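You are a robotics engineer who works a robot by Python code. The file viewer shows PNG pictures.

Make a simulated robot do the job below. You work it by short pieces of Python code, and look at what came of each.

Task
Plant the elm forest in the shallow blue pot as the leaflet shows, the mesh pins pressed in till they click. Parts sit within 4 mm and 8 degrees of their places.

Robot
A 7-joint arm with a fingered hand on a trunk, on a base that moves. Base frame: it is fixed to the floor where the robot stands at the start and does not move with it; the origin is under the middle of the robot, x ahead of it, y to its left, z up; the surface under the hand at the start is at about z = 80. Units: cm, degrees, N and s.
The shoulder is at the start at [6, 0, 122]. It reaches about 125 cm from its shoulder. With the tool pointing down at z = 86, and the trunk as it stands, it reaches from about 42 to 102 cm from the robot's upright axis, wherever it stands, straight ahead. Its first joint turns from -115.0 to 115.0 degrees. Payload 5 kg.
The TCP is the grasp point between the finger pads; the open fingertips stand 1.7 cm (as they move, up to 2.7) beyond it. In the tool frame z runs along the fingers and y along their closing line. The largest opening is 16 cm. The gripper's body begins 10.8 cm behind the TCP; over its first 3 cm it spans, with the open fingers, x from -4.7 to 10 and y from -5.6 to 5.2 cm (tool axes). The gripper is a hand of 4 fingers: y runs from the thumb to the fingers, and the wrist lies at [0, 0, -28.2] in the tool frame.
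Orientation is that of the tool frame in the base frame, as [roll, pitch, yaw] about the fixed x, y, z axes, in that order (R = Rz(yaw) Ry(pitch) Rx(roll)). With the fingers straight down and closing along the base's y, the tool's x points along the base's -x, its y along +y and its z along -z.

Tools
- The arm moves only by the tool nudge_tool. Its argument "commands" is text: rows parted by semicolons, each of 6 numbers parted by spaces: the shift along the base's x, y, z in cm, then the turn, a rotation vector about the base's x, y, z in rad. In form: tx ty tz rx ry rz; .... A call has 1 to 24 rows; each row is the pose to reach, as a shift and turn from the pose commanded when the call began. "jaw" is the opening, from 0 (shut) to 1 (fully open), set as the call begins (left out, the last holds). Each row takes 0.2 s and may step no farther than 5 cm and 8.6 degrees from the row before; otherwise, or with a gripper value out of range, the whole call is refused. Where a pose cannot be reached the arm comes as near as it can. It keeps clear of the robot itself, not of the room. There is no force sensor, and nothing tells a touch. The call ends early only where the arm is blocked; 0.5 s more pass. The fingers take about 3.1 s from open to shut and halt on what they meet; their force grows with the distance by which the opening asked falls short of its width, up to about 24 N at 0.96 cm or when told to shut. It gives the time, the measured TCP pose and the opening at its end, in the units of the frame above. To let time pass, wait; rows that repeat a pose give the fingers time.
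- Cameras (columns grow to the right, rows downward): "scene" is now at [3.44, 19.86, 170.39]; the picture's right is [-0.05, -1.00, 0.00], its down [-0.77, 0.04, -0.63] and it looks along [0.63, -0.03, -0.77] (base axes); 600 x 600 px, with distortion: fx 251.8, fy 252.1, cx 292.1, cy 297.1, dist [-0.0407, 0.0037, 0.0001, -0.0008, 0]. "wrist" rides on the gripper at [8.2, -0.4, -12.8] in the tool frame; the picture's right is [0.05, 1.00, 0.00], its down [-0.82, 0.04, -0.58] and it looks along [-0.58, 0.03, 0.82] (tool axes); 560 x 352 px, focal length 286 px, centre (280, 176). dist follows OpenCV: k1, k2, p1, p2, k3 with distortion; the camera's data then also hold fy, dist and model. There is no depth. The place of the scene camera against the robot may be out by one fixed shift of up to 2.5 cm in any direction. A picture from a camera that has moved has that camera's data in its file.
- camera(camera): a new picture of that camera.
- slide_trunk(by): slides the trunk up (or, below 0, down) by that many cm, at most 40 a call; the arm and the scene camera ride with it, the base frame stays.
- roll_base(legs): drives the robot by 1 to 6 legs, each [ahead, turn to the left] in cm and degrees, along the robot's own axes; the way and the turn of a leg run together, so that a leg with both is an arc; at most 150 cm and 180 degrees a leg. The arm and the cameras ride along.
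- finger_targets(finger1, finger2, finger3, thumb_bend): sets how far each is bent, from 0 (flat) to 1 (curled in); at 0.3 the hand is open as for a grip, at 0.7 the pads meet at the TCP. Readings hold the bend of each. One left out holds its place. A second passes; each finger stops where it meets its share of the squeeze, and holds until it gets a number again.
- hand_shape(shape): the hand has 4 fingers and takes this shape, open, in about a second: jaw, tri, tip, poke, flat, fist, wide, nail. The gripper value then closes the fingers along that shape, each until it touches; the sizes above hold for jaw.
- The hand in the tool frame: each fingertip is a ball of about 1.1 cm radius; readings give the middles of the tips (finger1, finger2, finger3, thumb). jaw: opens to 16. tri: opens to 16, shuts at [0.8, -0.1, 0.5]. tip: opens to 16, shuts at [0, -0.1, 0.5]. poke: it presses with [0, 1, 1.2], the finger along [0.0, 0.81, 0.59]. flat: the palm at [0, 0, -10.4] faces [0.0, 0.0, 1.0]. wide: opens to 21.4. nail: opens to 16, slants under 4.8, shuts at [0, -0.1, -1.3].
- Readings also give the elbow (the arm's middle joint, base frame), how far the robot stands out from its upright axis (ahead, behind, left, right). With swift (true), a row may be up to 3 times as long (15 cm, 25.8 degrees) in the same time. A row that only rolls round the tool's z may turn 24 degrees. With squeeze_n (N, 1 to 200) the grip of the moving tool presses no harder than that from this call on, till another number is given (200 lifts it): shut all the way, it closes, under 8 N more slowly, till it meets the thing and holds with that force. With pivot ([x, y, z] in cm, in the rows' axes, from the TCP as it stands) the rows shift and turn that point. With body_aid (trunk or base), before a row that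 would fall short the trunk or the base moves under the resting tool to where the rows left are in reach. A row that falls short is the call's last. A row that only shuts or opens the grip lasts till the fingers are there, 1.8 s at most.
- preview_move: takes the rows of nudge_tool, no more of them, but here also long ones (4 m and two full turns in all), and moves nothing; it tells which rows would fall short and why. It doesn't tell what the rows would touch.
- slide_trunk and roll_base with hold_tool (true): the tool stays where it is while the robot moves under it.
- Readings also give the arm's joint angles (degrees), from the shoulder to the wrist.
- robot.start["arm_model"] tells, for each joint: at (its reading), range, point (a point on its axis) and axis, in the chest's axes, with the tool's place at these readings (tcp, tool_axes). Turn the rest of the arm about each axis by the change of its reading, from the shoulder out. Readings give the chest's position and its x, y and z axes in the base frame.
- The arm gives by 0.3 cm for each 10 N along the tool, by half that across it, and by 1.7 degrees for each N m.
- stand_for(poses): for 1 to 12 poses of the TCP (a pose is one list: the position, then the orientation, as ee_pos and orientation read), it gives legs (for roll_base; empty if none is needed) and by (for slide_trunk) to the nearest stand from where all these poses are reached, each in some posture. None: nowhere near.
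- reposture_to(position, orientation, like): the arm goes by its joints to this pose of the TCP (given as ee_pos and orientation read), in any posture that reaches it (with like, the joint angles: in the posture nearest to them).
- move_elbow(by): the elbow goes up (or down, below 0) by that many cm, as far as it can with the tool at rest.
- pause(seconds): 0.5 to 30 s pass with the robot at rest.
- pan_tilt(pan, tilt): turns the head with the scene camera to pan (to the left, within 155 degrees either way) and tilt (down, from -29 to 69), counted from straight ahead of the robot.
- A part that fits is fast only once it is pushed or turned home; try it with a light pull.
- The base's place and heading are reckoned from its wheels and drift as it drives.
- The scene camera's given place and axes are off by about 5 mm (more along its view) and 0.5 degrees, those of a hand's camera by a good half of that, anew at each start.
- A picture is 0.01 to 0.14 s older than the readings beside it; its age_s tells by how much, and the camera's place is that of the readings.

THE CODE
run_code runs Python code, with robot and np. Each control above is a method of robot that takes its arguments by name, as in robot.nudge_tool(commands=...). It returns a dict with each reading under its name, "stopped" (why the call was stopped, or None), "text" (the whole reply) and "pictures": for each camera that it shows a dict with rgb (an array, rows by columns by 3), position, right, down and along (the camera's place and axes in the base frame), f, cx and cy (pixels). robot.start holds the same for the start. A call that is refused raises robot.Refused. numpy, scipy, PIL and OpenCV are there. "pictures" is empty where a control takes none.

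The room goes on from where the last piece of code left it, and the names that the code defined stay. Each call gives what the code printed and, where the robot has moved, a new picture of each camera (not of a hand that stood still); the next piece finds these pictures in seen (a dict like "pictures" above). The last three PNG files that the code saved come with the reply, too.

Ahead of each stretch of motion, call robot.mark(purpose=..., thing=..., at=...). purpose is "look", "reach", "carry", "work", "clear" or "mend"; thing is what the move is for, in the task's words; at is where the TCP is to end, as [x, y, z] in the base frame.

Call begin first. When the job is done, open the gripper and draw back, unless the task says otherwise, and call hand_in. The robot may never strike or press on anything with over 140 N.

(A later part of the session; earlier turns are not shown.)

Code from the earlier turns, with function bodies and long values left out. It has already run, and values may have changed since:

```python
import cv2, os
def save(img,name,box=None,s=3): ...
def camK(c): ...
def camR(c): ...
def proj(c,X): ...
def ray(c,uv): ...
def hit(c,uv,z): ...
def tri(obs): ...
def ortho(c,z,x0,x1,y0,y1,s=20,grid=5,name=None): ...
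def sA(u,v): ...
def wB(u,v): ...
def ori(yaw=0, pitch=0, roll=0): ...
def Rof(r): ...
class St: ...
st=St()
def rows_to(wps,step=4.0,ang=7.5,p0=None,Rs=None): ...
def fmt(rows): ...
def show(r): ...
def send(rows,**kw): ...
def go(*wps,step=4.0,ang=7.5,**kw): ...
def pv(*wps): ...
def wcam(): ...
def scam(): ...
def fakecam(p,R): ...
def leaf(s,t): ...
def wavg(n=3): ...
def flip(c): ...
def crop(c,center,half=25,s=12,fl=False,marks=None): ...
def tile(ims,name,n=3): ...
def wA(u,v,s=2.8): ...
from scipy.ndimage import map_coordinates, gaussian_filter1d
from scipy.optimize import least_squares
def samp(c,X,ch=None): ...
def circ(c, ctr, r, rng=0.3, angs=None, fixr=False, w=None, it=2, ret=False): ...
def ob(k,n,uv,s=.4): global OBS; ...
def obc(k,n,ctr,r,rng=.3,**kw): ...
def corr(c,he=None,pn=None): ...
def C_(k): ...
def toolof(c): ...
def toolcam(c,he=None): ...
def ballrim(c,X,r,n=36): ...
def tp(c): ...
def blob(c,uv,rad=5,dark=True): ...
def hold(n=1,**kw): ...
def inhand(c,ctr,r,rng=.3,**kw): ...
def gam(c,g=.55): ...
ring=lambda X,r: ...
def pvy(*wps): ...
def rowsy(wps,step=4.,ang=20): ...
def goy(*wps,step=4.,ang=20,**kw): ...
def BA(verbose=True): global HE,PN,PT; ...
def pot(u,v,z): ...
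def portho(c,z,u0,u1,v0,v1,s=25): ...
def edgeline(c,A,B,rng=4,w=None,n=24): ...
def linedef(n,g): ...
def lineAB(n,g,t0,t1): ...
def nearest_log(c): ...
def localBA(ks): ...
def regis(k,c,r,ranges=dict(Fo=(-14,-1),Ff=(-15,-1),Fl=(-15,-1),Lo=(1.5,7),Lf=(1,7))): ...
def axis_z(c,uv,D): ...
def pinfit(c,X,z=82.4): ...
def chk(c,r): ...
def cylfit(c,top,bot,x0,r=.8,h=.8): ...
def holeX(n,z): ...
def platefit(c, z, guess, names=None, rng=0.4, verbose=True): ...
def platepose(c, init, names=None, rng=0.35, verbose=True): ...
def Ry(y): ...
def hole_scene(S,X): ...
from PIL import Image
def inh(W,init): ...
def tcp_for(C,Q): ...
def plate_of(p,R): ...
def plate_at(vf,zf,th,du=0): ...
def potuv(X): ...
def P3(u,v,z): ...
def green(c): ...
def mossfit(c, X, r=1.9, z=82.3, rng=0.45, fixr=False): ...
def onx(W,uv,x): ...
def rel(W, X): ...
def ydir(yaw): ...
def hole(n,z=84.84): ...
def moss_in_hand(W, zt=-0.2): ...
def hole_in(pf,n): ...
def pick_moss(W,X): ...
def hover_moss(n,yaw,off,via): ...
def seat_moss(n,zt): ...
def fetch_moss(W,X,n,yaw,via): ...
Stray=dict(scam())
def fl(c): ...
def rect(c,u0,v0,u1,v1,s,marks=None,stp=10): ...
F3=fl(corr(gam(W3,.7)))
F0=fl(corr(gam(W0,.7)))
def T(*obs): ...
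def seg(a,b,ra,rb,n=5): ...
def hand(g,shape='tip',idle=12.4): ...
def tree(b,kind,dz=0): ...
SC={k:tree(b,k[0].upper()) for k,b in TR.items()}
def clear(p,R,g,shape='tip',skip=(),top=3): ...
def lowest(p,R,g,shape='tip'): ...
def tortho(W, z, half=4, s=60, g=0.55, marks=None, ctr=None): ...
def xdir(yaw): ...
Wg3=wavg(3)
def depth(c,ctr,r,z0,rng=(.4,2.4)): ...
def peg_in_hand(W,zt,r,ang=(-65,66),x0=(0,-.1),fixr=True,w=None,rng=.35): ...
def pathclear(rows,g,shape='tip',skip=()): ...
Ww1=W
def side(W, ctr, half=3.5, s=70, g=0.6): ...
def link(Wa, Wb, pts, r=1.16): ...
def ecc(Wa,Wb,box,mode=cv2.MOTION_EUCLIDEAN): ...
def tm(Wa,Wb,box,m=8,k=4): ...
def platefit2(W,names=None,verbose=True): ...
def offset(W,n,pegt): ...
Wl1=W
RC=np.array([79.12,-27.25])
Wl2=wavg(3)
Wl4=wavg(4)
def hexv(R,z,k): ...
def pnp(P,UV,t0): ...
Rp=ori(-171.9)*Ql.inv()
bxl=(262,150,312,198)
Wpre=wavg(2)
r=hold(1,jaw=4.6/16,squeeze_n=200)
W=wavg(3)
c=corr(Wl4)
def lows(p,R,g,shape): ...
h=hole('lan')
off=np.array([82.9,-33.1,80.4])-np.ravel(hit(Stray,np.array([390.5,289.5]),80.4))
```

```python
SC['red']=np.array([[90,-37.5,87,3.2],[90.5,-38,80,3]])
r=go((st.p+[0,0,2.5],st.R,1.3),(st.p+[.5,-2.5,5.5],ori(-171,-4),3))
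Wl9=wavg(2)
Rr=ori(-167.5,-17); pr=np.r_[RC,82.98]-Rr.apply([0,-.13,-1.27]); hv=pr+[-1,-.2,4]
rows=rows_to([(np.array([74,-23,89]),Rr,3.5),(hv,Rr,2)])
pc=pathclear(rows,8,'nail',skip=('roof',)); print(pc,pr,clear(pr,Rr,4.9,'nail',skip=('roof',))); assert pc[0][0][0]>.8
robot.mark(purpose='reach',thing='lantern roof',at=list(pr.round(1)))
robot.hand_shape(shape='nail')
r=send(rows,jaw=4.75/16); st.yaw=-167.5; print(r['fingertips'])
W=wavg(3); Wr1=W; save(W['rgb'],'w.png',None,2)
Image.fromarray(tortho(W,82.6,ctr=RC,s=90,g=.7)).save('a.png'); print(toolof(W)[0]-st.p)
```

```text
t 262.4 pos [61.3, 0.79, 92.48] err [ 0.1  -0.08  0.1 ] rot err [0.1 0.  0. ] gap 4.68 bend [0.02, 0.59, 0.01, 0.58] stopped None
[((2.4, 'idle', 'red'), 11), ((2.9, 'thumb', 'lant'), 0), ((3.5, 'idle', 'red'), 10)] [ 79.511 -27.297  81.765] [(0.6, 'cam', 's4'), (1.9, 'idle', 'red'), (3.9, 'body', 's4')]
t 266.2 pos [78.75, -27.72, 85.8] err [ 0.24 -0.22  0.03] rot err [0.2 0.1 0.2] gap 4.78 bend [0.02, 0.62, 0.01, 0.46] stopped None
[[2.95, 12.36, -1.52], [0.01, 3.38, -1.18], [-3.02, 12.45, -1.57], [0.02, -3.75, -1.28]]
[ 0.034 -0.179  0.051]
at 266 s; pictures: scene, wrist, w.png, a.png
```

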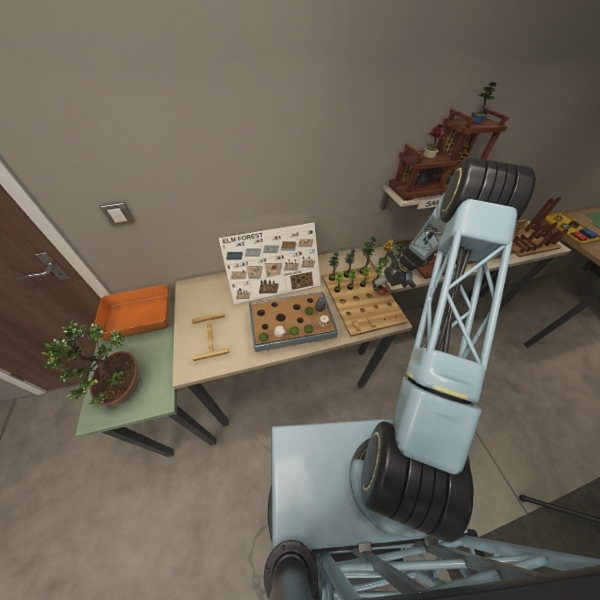

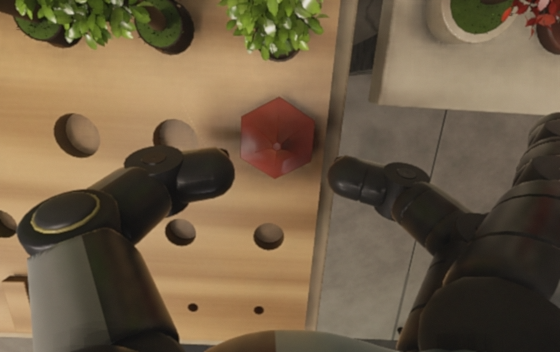

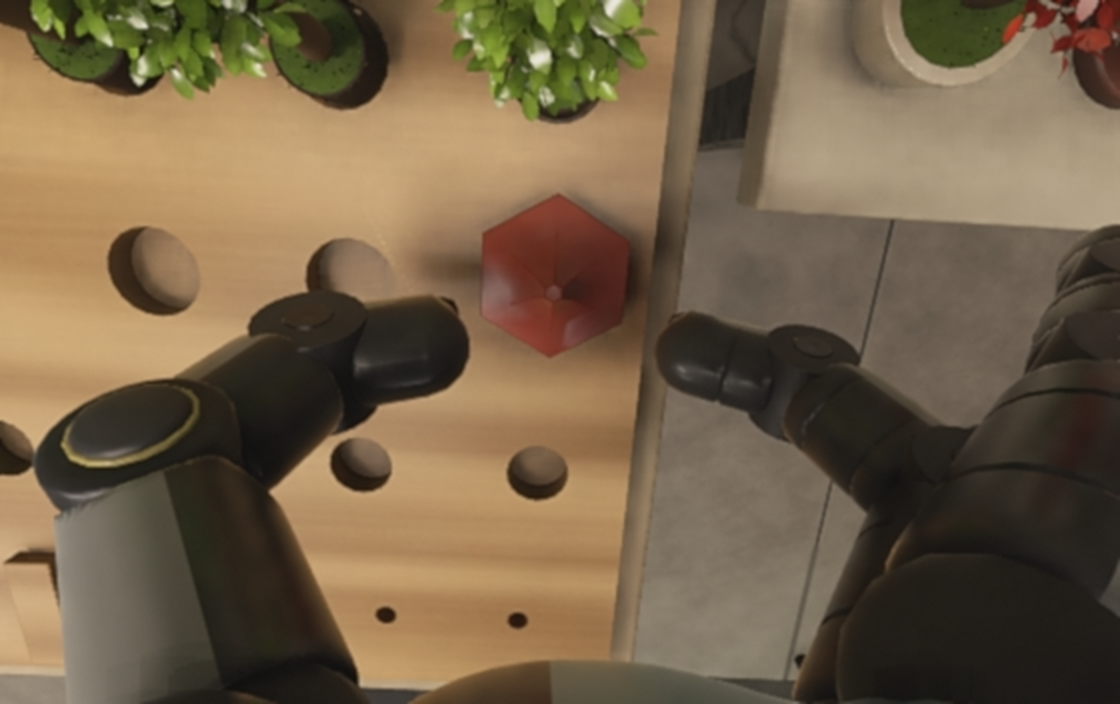

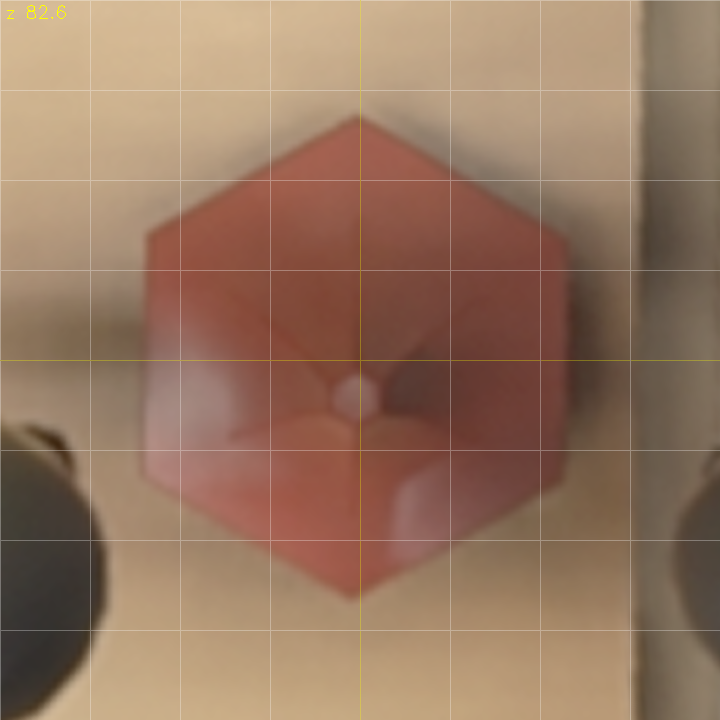

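```python
ctr=np.r_[RC,82.95]+.03*xdir(-167.5)-.05*ydir(-167.5)
tgt=st.p+(ctr-Rr.apply([0,-.09,-1.23])-toolof(W)[0]); tgt[2]=81.72; print(tgt)
r=go((tgt+[-.2,-.05,1.4],Rr,1.4),(tgt,Rr,.5)); print(r['fingertips'])
Wr2=wavg(3)
r=hold(1,jaw=3.6/16,squeeze_n=5); print(r['fingertips'])
Wr3=wavg(3)
Image.fromarray(np.hstack([crop(gam(Wr2,.7),(280,168),70,6),crop(gam(Wr3,.7),(280,168),70,6)])).save('a.png')
```

```text
[ 79.475 -27.026  81.72 ]
t 267.5 pos [79.71, -27.17, 81.77] err [ 0.23 -0.14  0.05] rot err [-0.1 -0.  -0. ] gap 4.83 bend [0.02, 0.62, 0.02, 0.46] stopped None
[[2.95, 12.36, -1.52], [0.01, 3.38, -1.18], [-3.09, 12.42, -1.52], [-0.06, -3.56, -1.38]]
t 268.2 pos [79.65, -27.11, 81.67] err [ 0.17 -0.08 -0.05] rot err [0. 0. 0.] gap 4.75 bend [0.1, 0.63, 0.1, 0.46] stopped None
[[3.06, 11.42, -0.78], [0.0, 3.28, -1.09], [-3.02, 11.51, -0.71], [-0.06, -3.56, -1.38]]
at 268 s; pictures: scene, wrist, a.png
```

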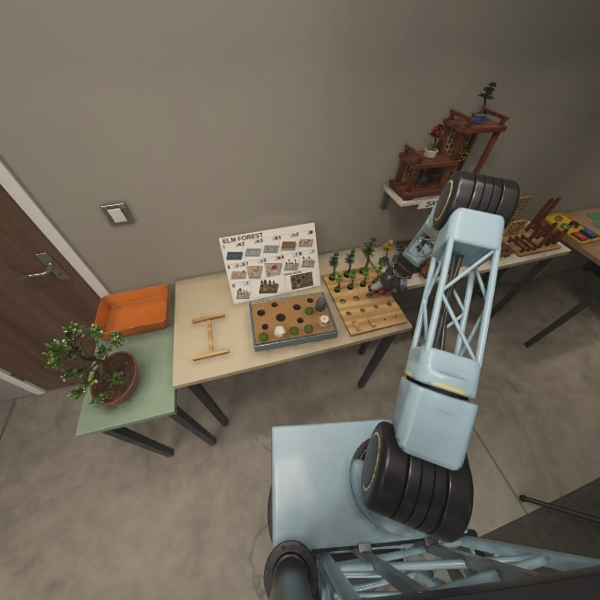

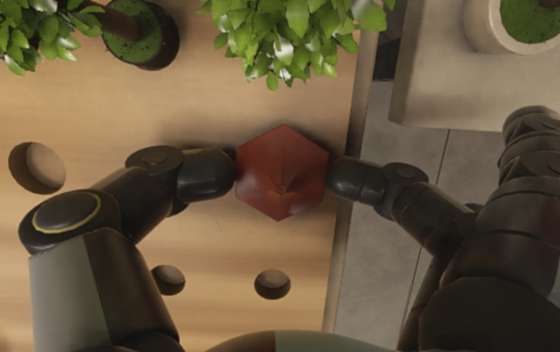

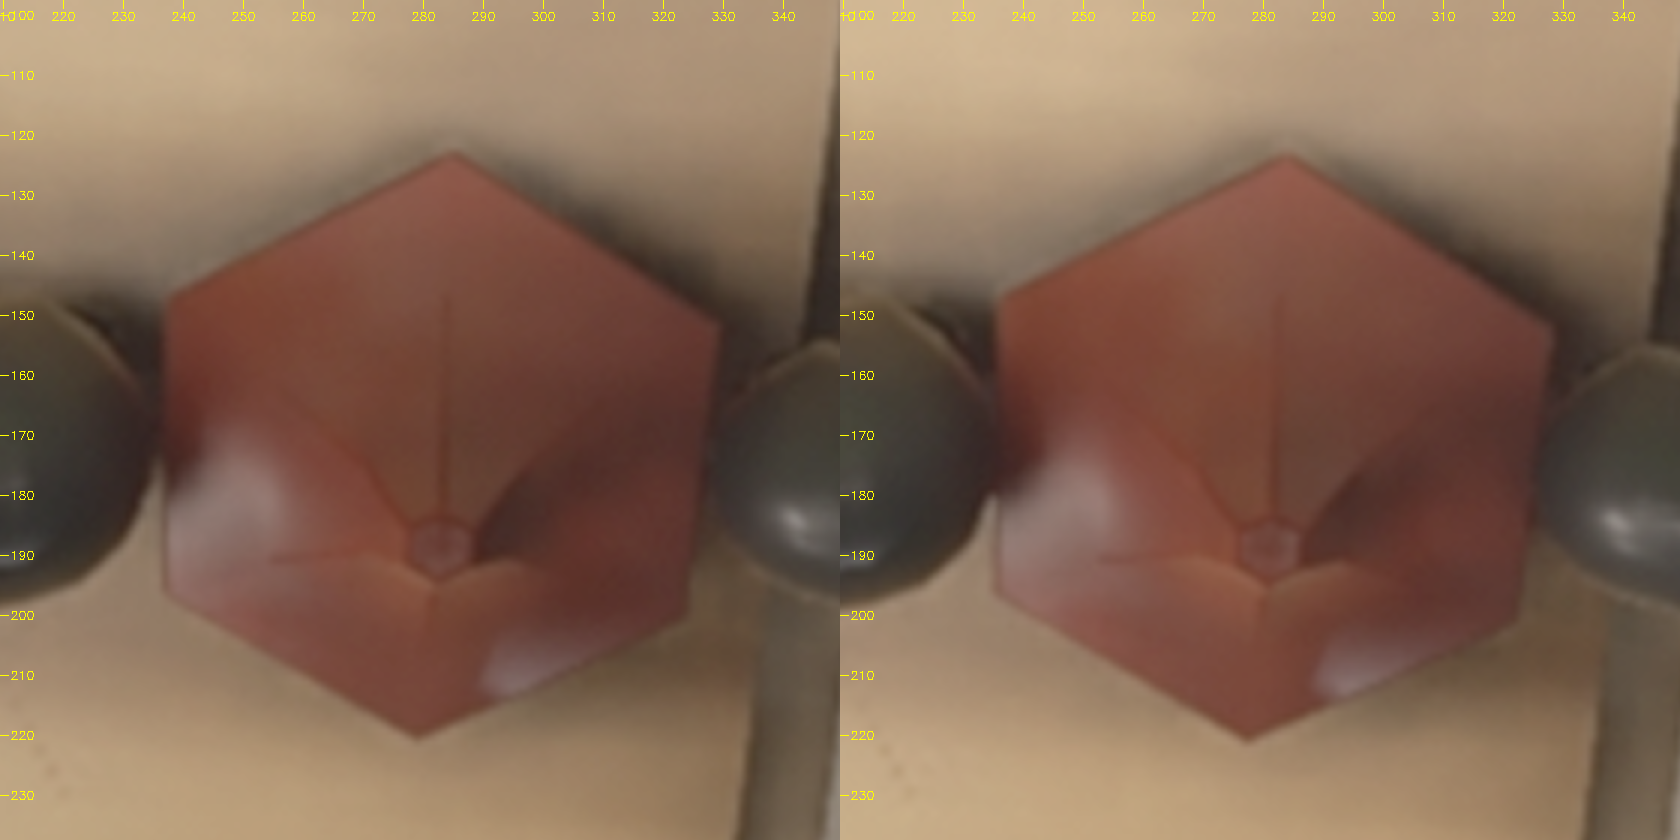

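```python
h=hole('lan'); robot.mark(purpose='carry',thing='lantern roof',at=[*h[:2].round(1),88.2])
pz=st.p.copy()
r=send([(pz,Rr)]*3+rows_to([(pz+[0,0,1.6],Rr,.55),(pz+[-1.5,0,4],Rr,1.5)])); print(r['fingertips'])
Wr4=wavg(4)
Image.fromarray(np.hstack([crop(gam(Wr3,.7),(280,168),70,6),crop(gam(Wr4,.7),(280,168),70,6)])).save('a.png')
```

```text
t 270.3 pos [78.03, -27.19, 85.84] err [ 0.05 -0.16  0.12] rot err [ 0.  -0.1  0.1] gap 4.75 bend [0.22, 0.63, 0.22, 0.46] stopped None
[[3.03, 10.05, 0.24], [0.0, 3.28, -1.09], [-2.93, 10.09, 0.18], [-0.06, -3.56, -1.38]]
at 270 s; pictures: scene, wrist, a.png
```

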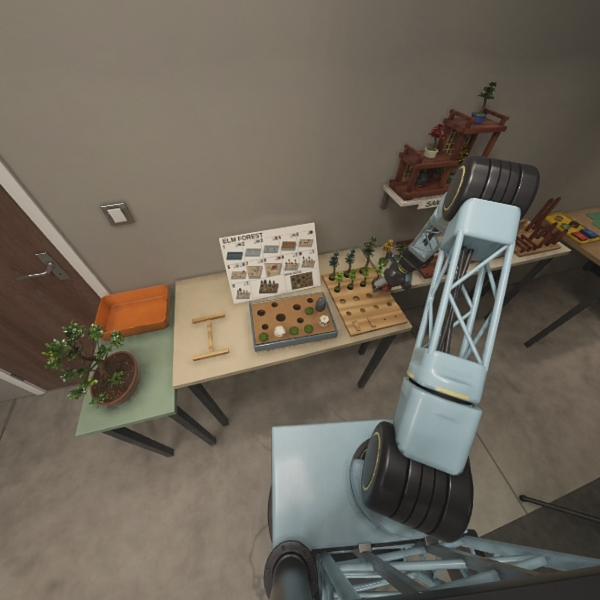

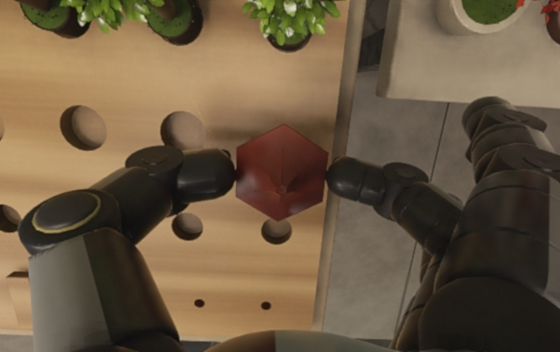

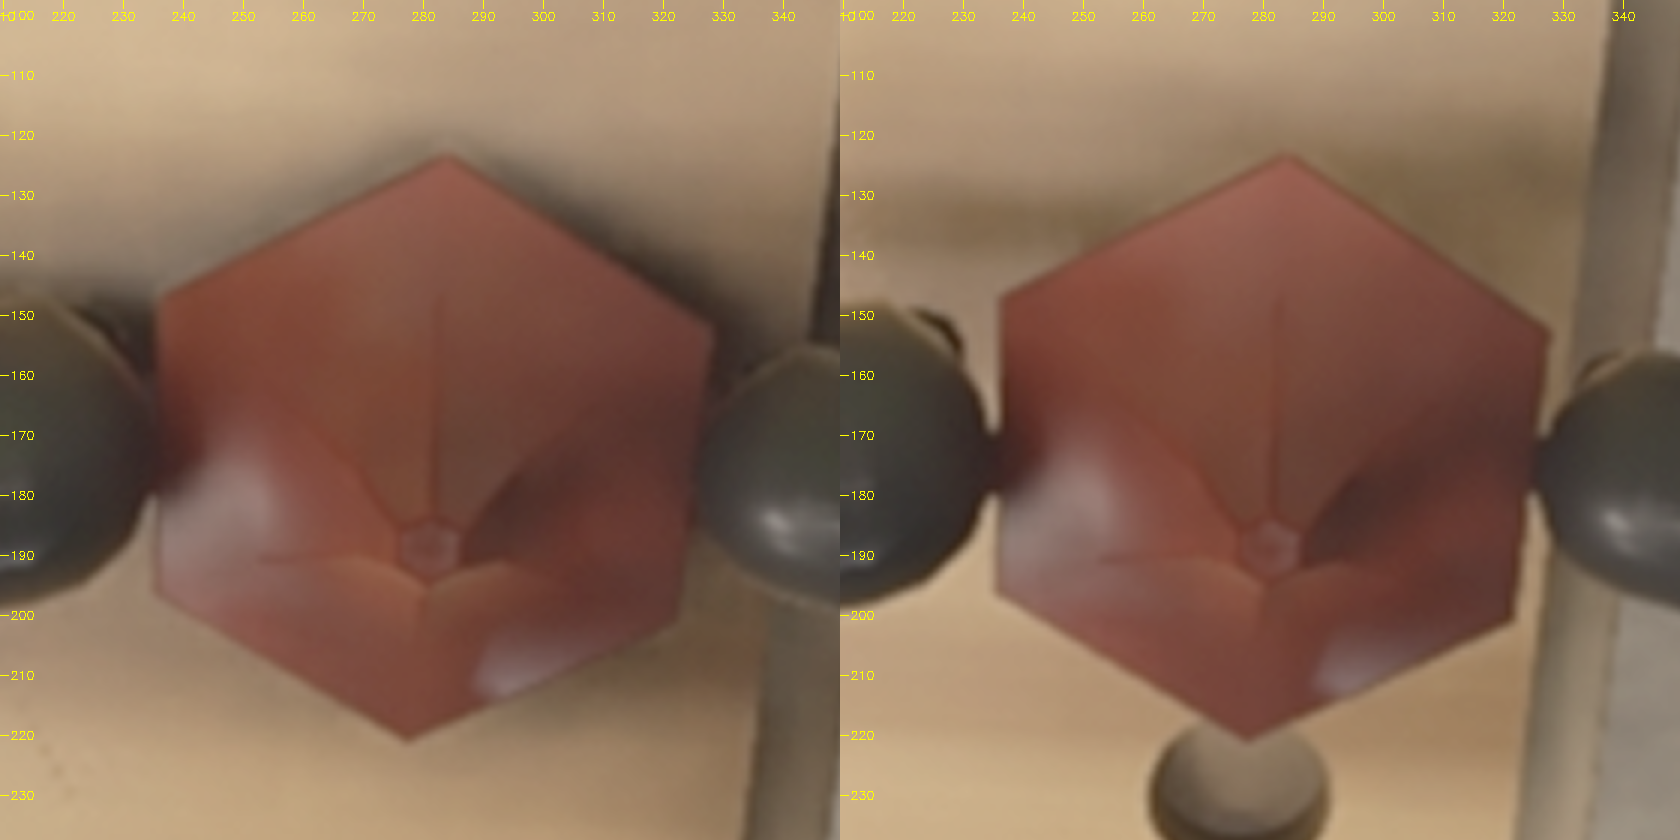

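```python
def hexfit(W,z,ctr,R,a0,w,rng=.3,free=False,skip=()):
    # level hexagon at height z; a0 = direction of one corner (deg); w = colour weights for the outward change
    c=corr(W); x=np.array([ctr[0],ctr[1],np.radians(a0),R])
    for it in range(3):
        E=[]
        for k in range(6):
            if k in skip: continue
            an=x[2]+np.radians(30+60*k); n=np.array([np.cos(an),np.sin(an),0]); t=np.array([-n[1],n[0],0])
            for s_ in np.linspace(-.4,.4,9):
                XX=np.r_[x[:2],z]+t*s_*x[3]+n*(x[3]*.866+np.linspace(-rng,rng,31))[:,None]; g=gaussian_filter1d(samp(c,XX),1.5,axis=0,order=1,mode='nearest')@np.array(w,float)
                E.append((k,XX[g[2:-2].argmax()+2][:2]))
        f=lambda q:np.array([(e-q[:2])@[np.cos(q[2]+np.radians(30+60*k)),np.sin(q[2]+np.radians(30+60*k))]-(q[3] if free else R)*.866 for k,e in E])
        s=least_squares(f,x,loss='cauchy',f_scale=.03); x=s.x.copy(); x[3]=x[3] if free else R
    print('hex',x[:2].round(2),np.degrees(x[2]).round(1),x[3].round(3),'res',np.median(np.abs(s.fun)).round(3)); return np.r_[x[:2],z],np.degrees(x[2]),x[3]
q=hexfit(Wr1,82.6,RC,2.69,12.5,[0,1,0],free=True); RR=q[2]
q=hexfit(Wr3,82.6,RC,RR,12.5,[0,1,0],free=True,skip=(1,4))
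p3,R3=toolof(Wr3); sc=RR/q[2]; cam=corr(Wr3)['position']; eave=cam+(q[0]-cam)*sc; print('eave',eave, eave-p3)
rooft=R3.inv().apply(eave-[0,0,.95]-p3); print('roof base in tool',rooft)
Rp=ori(-171.9,-17); LT=hole('lan',88.1)
hv=LT+[0,0,2.2]-4.2*xdir(-171.9)-Rp.apply(rooft); print(hv)
rows=rows_to([(np.array([72,-21,89.5]),Rr,3),(np.array([60,-5,91]),Rp,3.5),(hv,Rp,2.5)])
pc=pathclear(rows,4.8,'nail',skip=('roof',)); print(pc,clear(LT-Rp.apply(rooft),Rp,5.5,'nail',skip=('roof','lant'))); assert pc[0][0][0]>1
r=send(rows); st.yaw=-171.9
W=wavg(4); Wr5=W; print(tm(Wr4,W,(262,170,304,202)))
pf=platefit2(W); lt=hexfit(W,88.1,LT,1.91,8.1,[-1,-1,-2],free=True)
save(W['rgb'],'w.png',None,2); Image.fromarray(tortho(W,88.1,3,100,.7,ctr=LT)).save('a.png')
```

```text
hex [ 79.13 -27.19] 12.1 2.732 res 0.01
hex [ 79.2  -27.15] 12.3 2.739 res 0.013
eave [ 79.206 -27.144  82.634] [-0.337 -0.049  1.048]
roof base in tool [-0.296 -0.025 -0.193]
[56.92   2.844 90.202]
[((2.4, 'thumb', 'lant'), 11), ((2.8, 'thumb', 'lant'), 10), ((2.8, 'thumb', 'lant'), 12)] [(2.4, 'thumb', 'mD'), (5.3, 'f2', 'grey'), (5.3, 'thumb', 'mA')]
t 273.6 pos [56.9, 2.8, 90.01] err [-0.02 -0.04 -0.19] rot err [-0.2  0.2  0.1] gap 4.73 bend [0.22, 0.63, 0.22, 0.46] stopped None
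(0.52, array([-0.25,  0.  ]))
[('S4', 44)] [64.8  16.31 85.07] -81.92 res 0.001
hex [60.79  3.47] 7.1 1.922 res 0.0
at 274 s; pictures: scene, wrist, w.png, a.png
```

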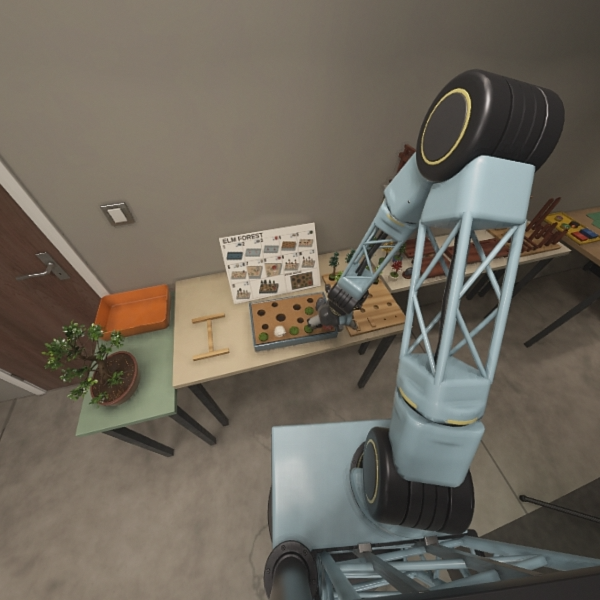

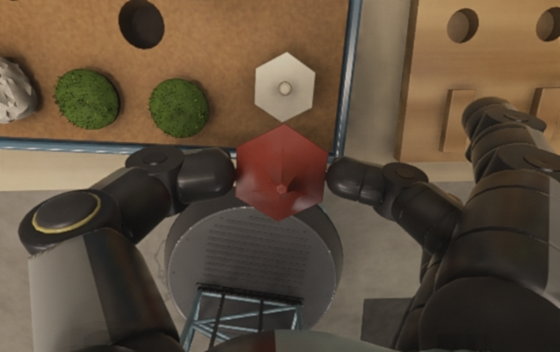

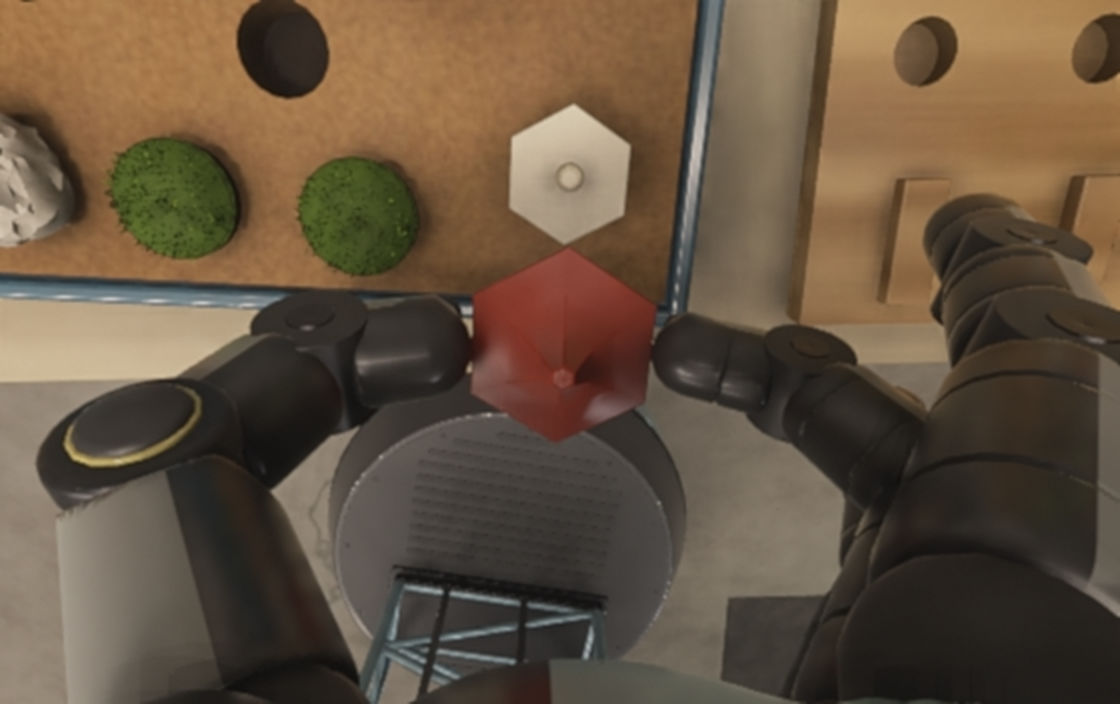

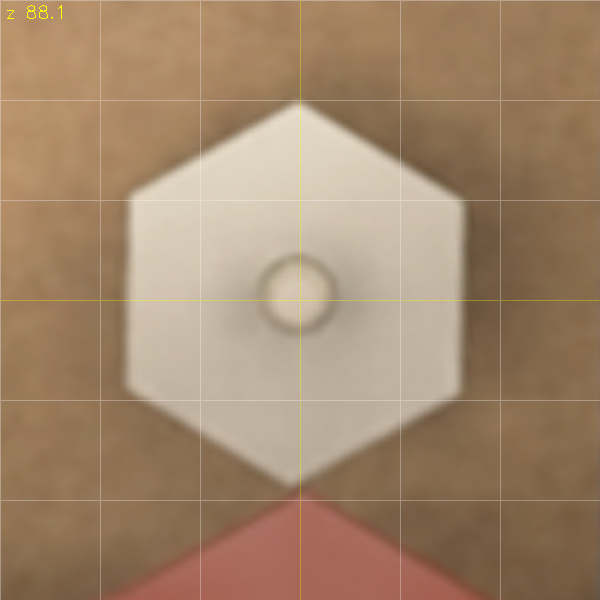

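```python
c5=corr(Wr5); pg=circ(c5,np.r_[lt[0][:2],88.1],.41,.12,w=[1,1,1]); print('peg',pg); PEG=np.r_[(pg[0][:2]+lt[0][:2])/2,88.1]
def marks_(W):
    c=corr(W); a=circ(c,hole('S4'),1.41,.3,w=[1,.5,0],fixr=True,angs=np.arange(100,280,5)); b=mossfit(c,hole('mD'),r=1.87,z=85.4,fixr=True); e=mossfit(c,hole('mC'),r=1.87,z=85.4,fixr=True)
    print([ (x[0][:2].round(2),x[2].round(3)) for x in (a,b,e)]); return np.array([a[0],b[0],e[0]])
m5=marks_(Wr5)
p5,R5=toolof(Wr5); d=PEG-(p5+R5.apply(rooft)); print(d)
r=go((st.p+[d[0]*.6,d[1]*.6,0],Rp,1.5),(st.p+d+[0,0,1.35],Rp,1.))
W=wavg(4); Wr6=W; m6=marks_(W); print((m6-m5).round(2))
p6,R6=toolof(W); print('peg - roof',(PEG+(m6-m5)[1]-(p6+R6.apply(rooft))).round(2)); print(tm(Wr5,W,(262,170,304,202)))
```

```text
peg (array([60.78 ,  3.444, 88.1  ]), np.float64(0.4158490168651659), np.float64(0.005941901755234125))
[(array([62.79, 12.96]), np.float64(0.002)), (array([58.16,  9.97]), np.float64(0.021)), (array([57.62, 15.87]), np.float64(0.022))]
[ 4.189  0.615 -1.965]
t 274.9 pos [61.37, 3.37, 89.66] err [ 0.26 -0.09  0.07] rot err [-0.1 -0.1  0.2] gap 4.73 bend [0.22, 0.63, 0.22, 0.46] stopped None
[(array([62.77, 12.91]), np.float64(0.002)), (array([58.19,  9.65]), np.float64(0.215)), (array([57.61, 15.85]), np.float64(0.023))]
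[[-0.02 -0.05  0.  ]
 [ 0.03 -0.33  0.  ]
 [-0.   -0.02  0.  ]]
peg - roof [-0.05 -0.29 -1.51]
(0.97, array([0., 0.]))
at 275 s; pictures: scene, wrist
```

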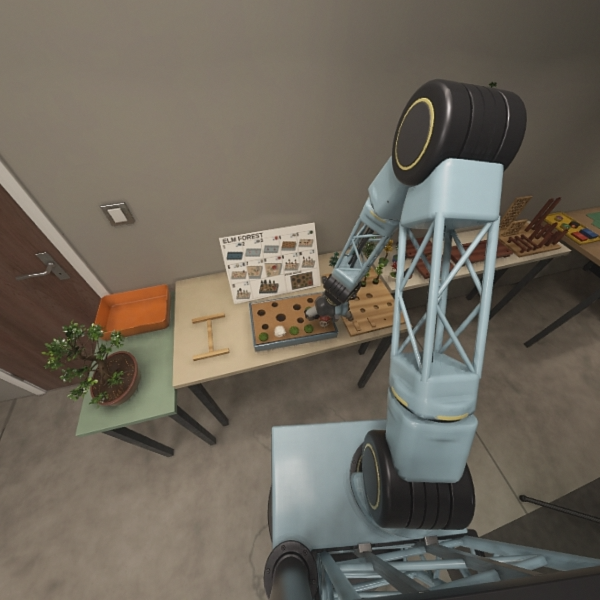

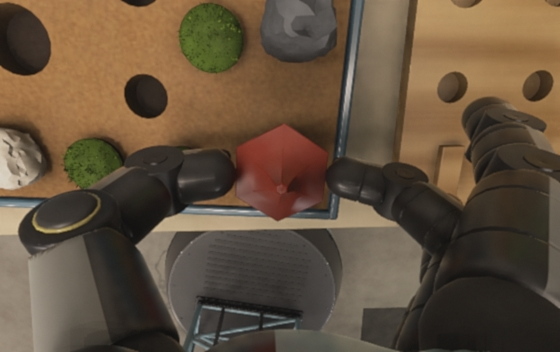

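```python
def roofoff(W):
    m=marks_(W); sh=((m-m5)[0]+(m-m5)[2])/2; p,R=toolof(W); d=PEG+sh-(p+R.apply(rooft)); print('peg - roof',d.round(2)); return d
d=roofoff(Wr6)
r=go((st.p+[d[0],d[1],-.35],Rp,.35),(st.p+[d[0],d[1],-1.0],Rp,.25))
W=wavg(4); d=roofoff(W); t_=tm(Wr6,W,(262,170,304,202)); print(t_)
Image.fromarray(np.hstack([crop(gam(Wr6,.7),(280,168),70,6),crop(gam(W,.7),(280,168),70,6)])).save('a.png')
```

```text
[(array([62.77, 12.91]), np.float64(0.002)), (array([58.19,  9.65]), np.float64(0.215)), (array([57.61, 15.85]), np.float64(0.023))]
peg - roof [-0.09 -0.   -1.51]
t 276.1 pos [61.23, 3.52, 88.74] err [0.21 0.06 0.15] rot err [-0.1 -0.2  0.3] gap 4.73 bend [0.22, 0.63, 0.22, 0.46] stopped None
[(array([62.85, 12.78]), np.float64(0.0)), (array([58.23,  9.82]), np.float64(0.143)), (array([57.69, 15.72]), np.float64(0.021))]
peg - roof [ 0.03 -0.14 -0.55]
(0.98, array([0., 0.]))
at 276 s; pictures: scene, wrist, a.png
```

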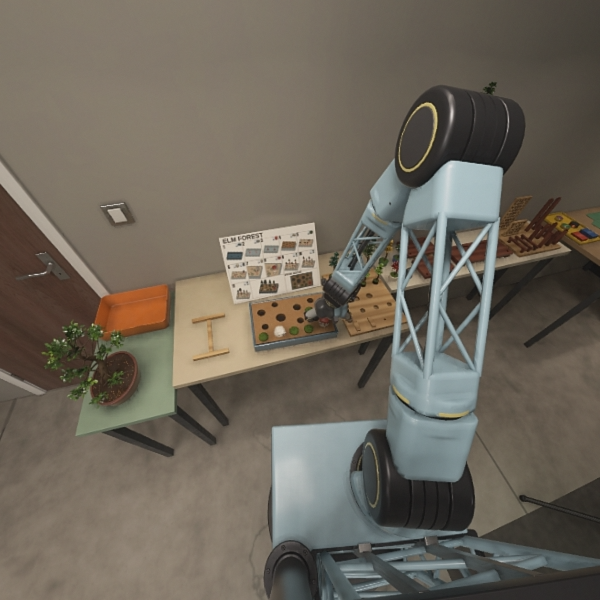

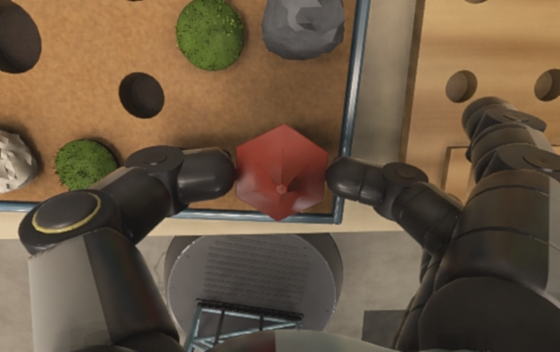

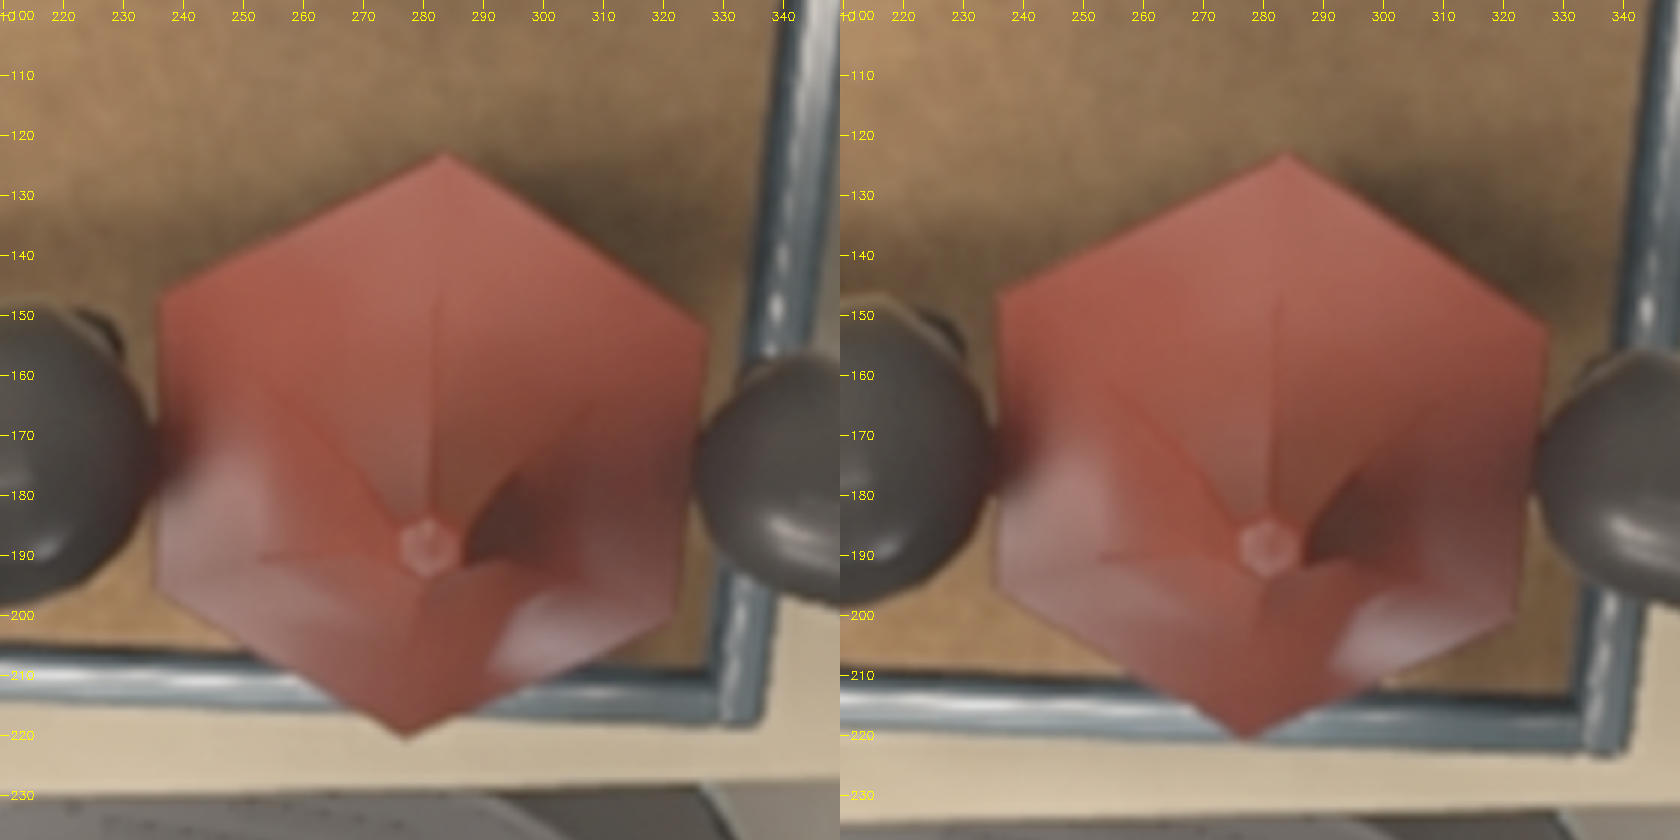

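```python
r=go((st.p+[0,-.06,-.62],Rp,.3))
W=wavg(4); Wr8=W; d=roofoff(W); t_=tm(Wr6,W,(262,170,304,202)); print(t_)
S=scam(); save(S['rgb'],'s.png',(290,290,350,345),16)
```

```text
t 277.1 pos [61.03, 3.37, 88.42] err [ 0.01 -0.03  0.45] rot err [-0.1 -0.2  0.2] gap 4.74 bend [0.22, 0.63, 0.22, 0.46] stopped None
[(array([62.76, 12.77]), np.float64(0.001)), (array([58.22,  9.48]), np.float64(0.151)), (array([57.62, 15.71]), np.float64(0.036))]
peg - roof [ 0.13 -0.03 -0.04]
(0.94, array([0.25, 1.25]))
at 277 s; pictures: scene, wrist, s.png
```

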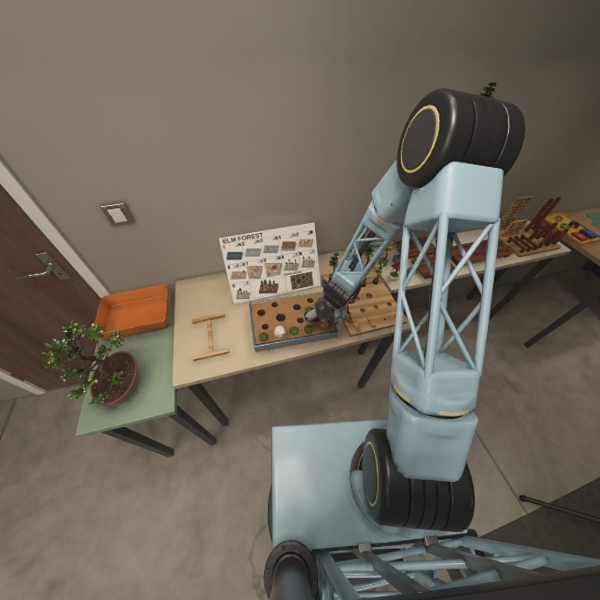

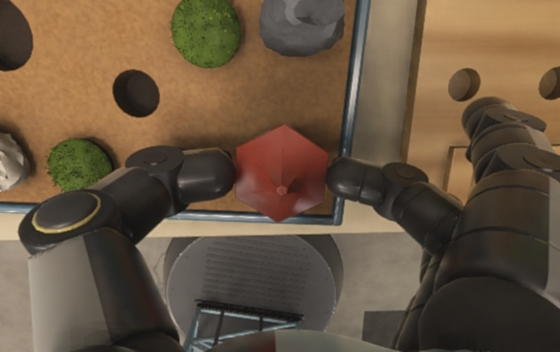

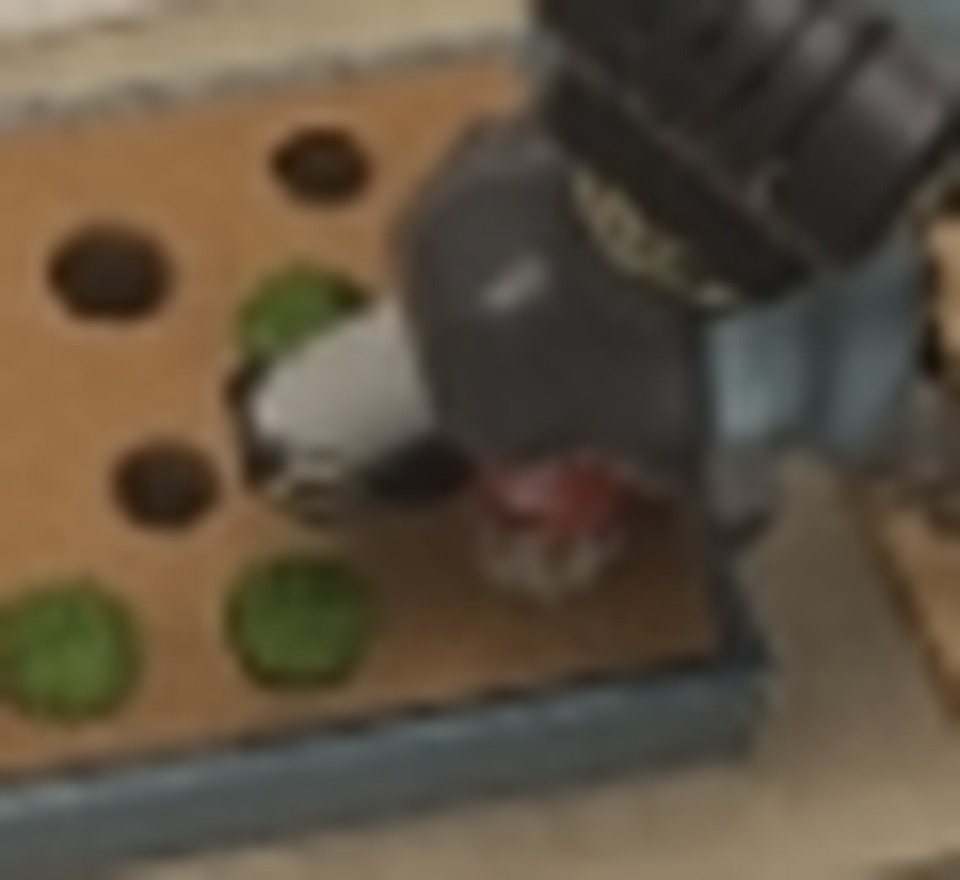

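```python
robot.mark(purpose='clear',thing='lantern roof',at=list((st.p+[0,0,4]).round(1)))
r=hold(1,jaw=6/16,squeeze_n=200); assert r['finger_gap']>5.4
W=wavg(3); Wr9=W; print(tm(Wr8,W,(262,170,304,202)))
q=hexfit(W,89.05,PEG,2.735,7.5,[0,1,0],free=True)
Image.fromarray(np.hstack([rect(gam(Ww1,.7),0,55,175,175,5.5),rect(gam(Wg3,.7),30,0,240,180,3.667)[:660]])).save('a.png')
Image.fromarray(np.hstack([rect(gam(Wl1,.7),0,0,205,90,4.6),rect(gam(Wl1,.7),360,0,560,90,4.6)])).save('b.png')
Image.fromarray(rect(gam(Wl2,.7),200,0,400,150,6)).save('c.png')
```

```text
t 278.7 pos [61.08, 3.35, 88.11] err [ 0.06 -0.05  0.14] rot err [-0.1 -0.1  0.2] gap 6.02 bend [0.01, 0.57, 0.01, 0.42] stopped None
(0.92, array([1.25, 0.5 ]))
hex [60.64  3.31] 4.0 2.802 res 0.026
at 279 s; pictures: scene, wrist, a.png, b.png, c.png
```

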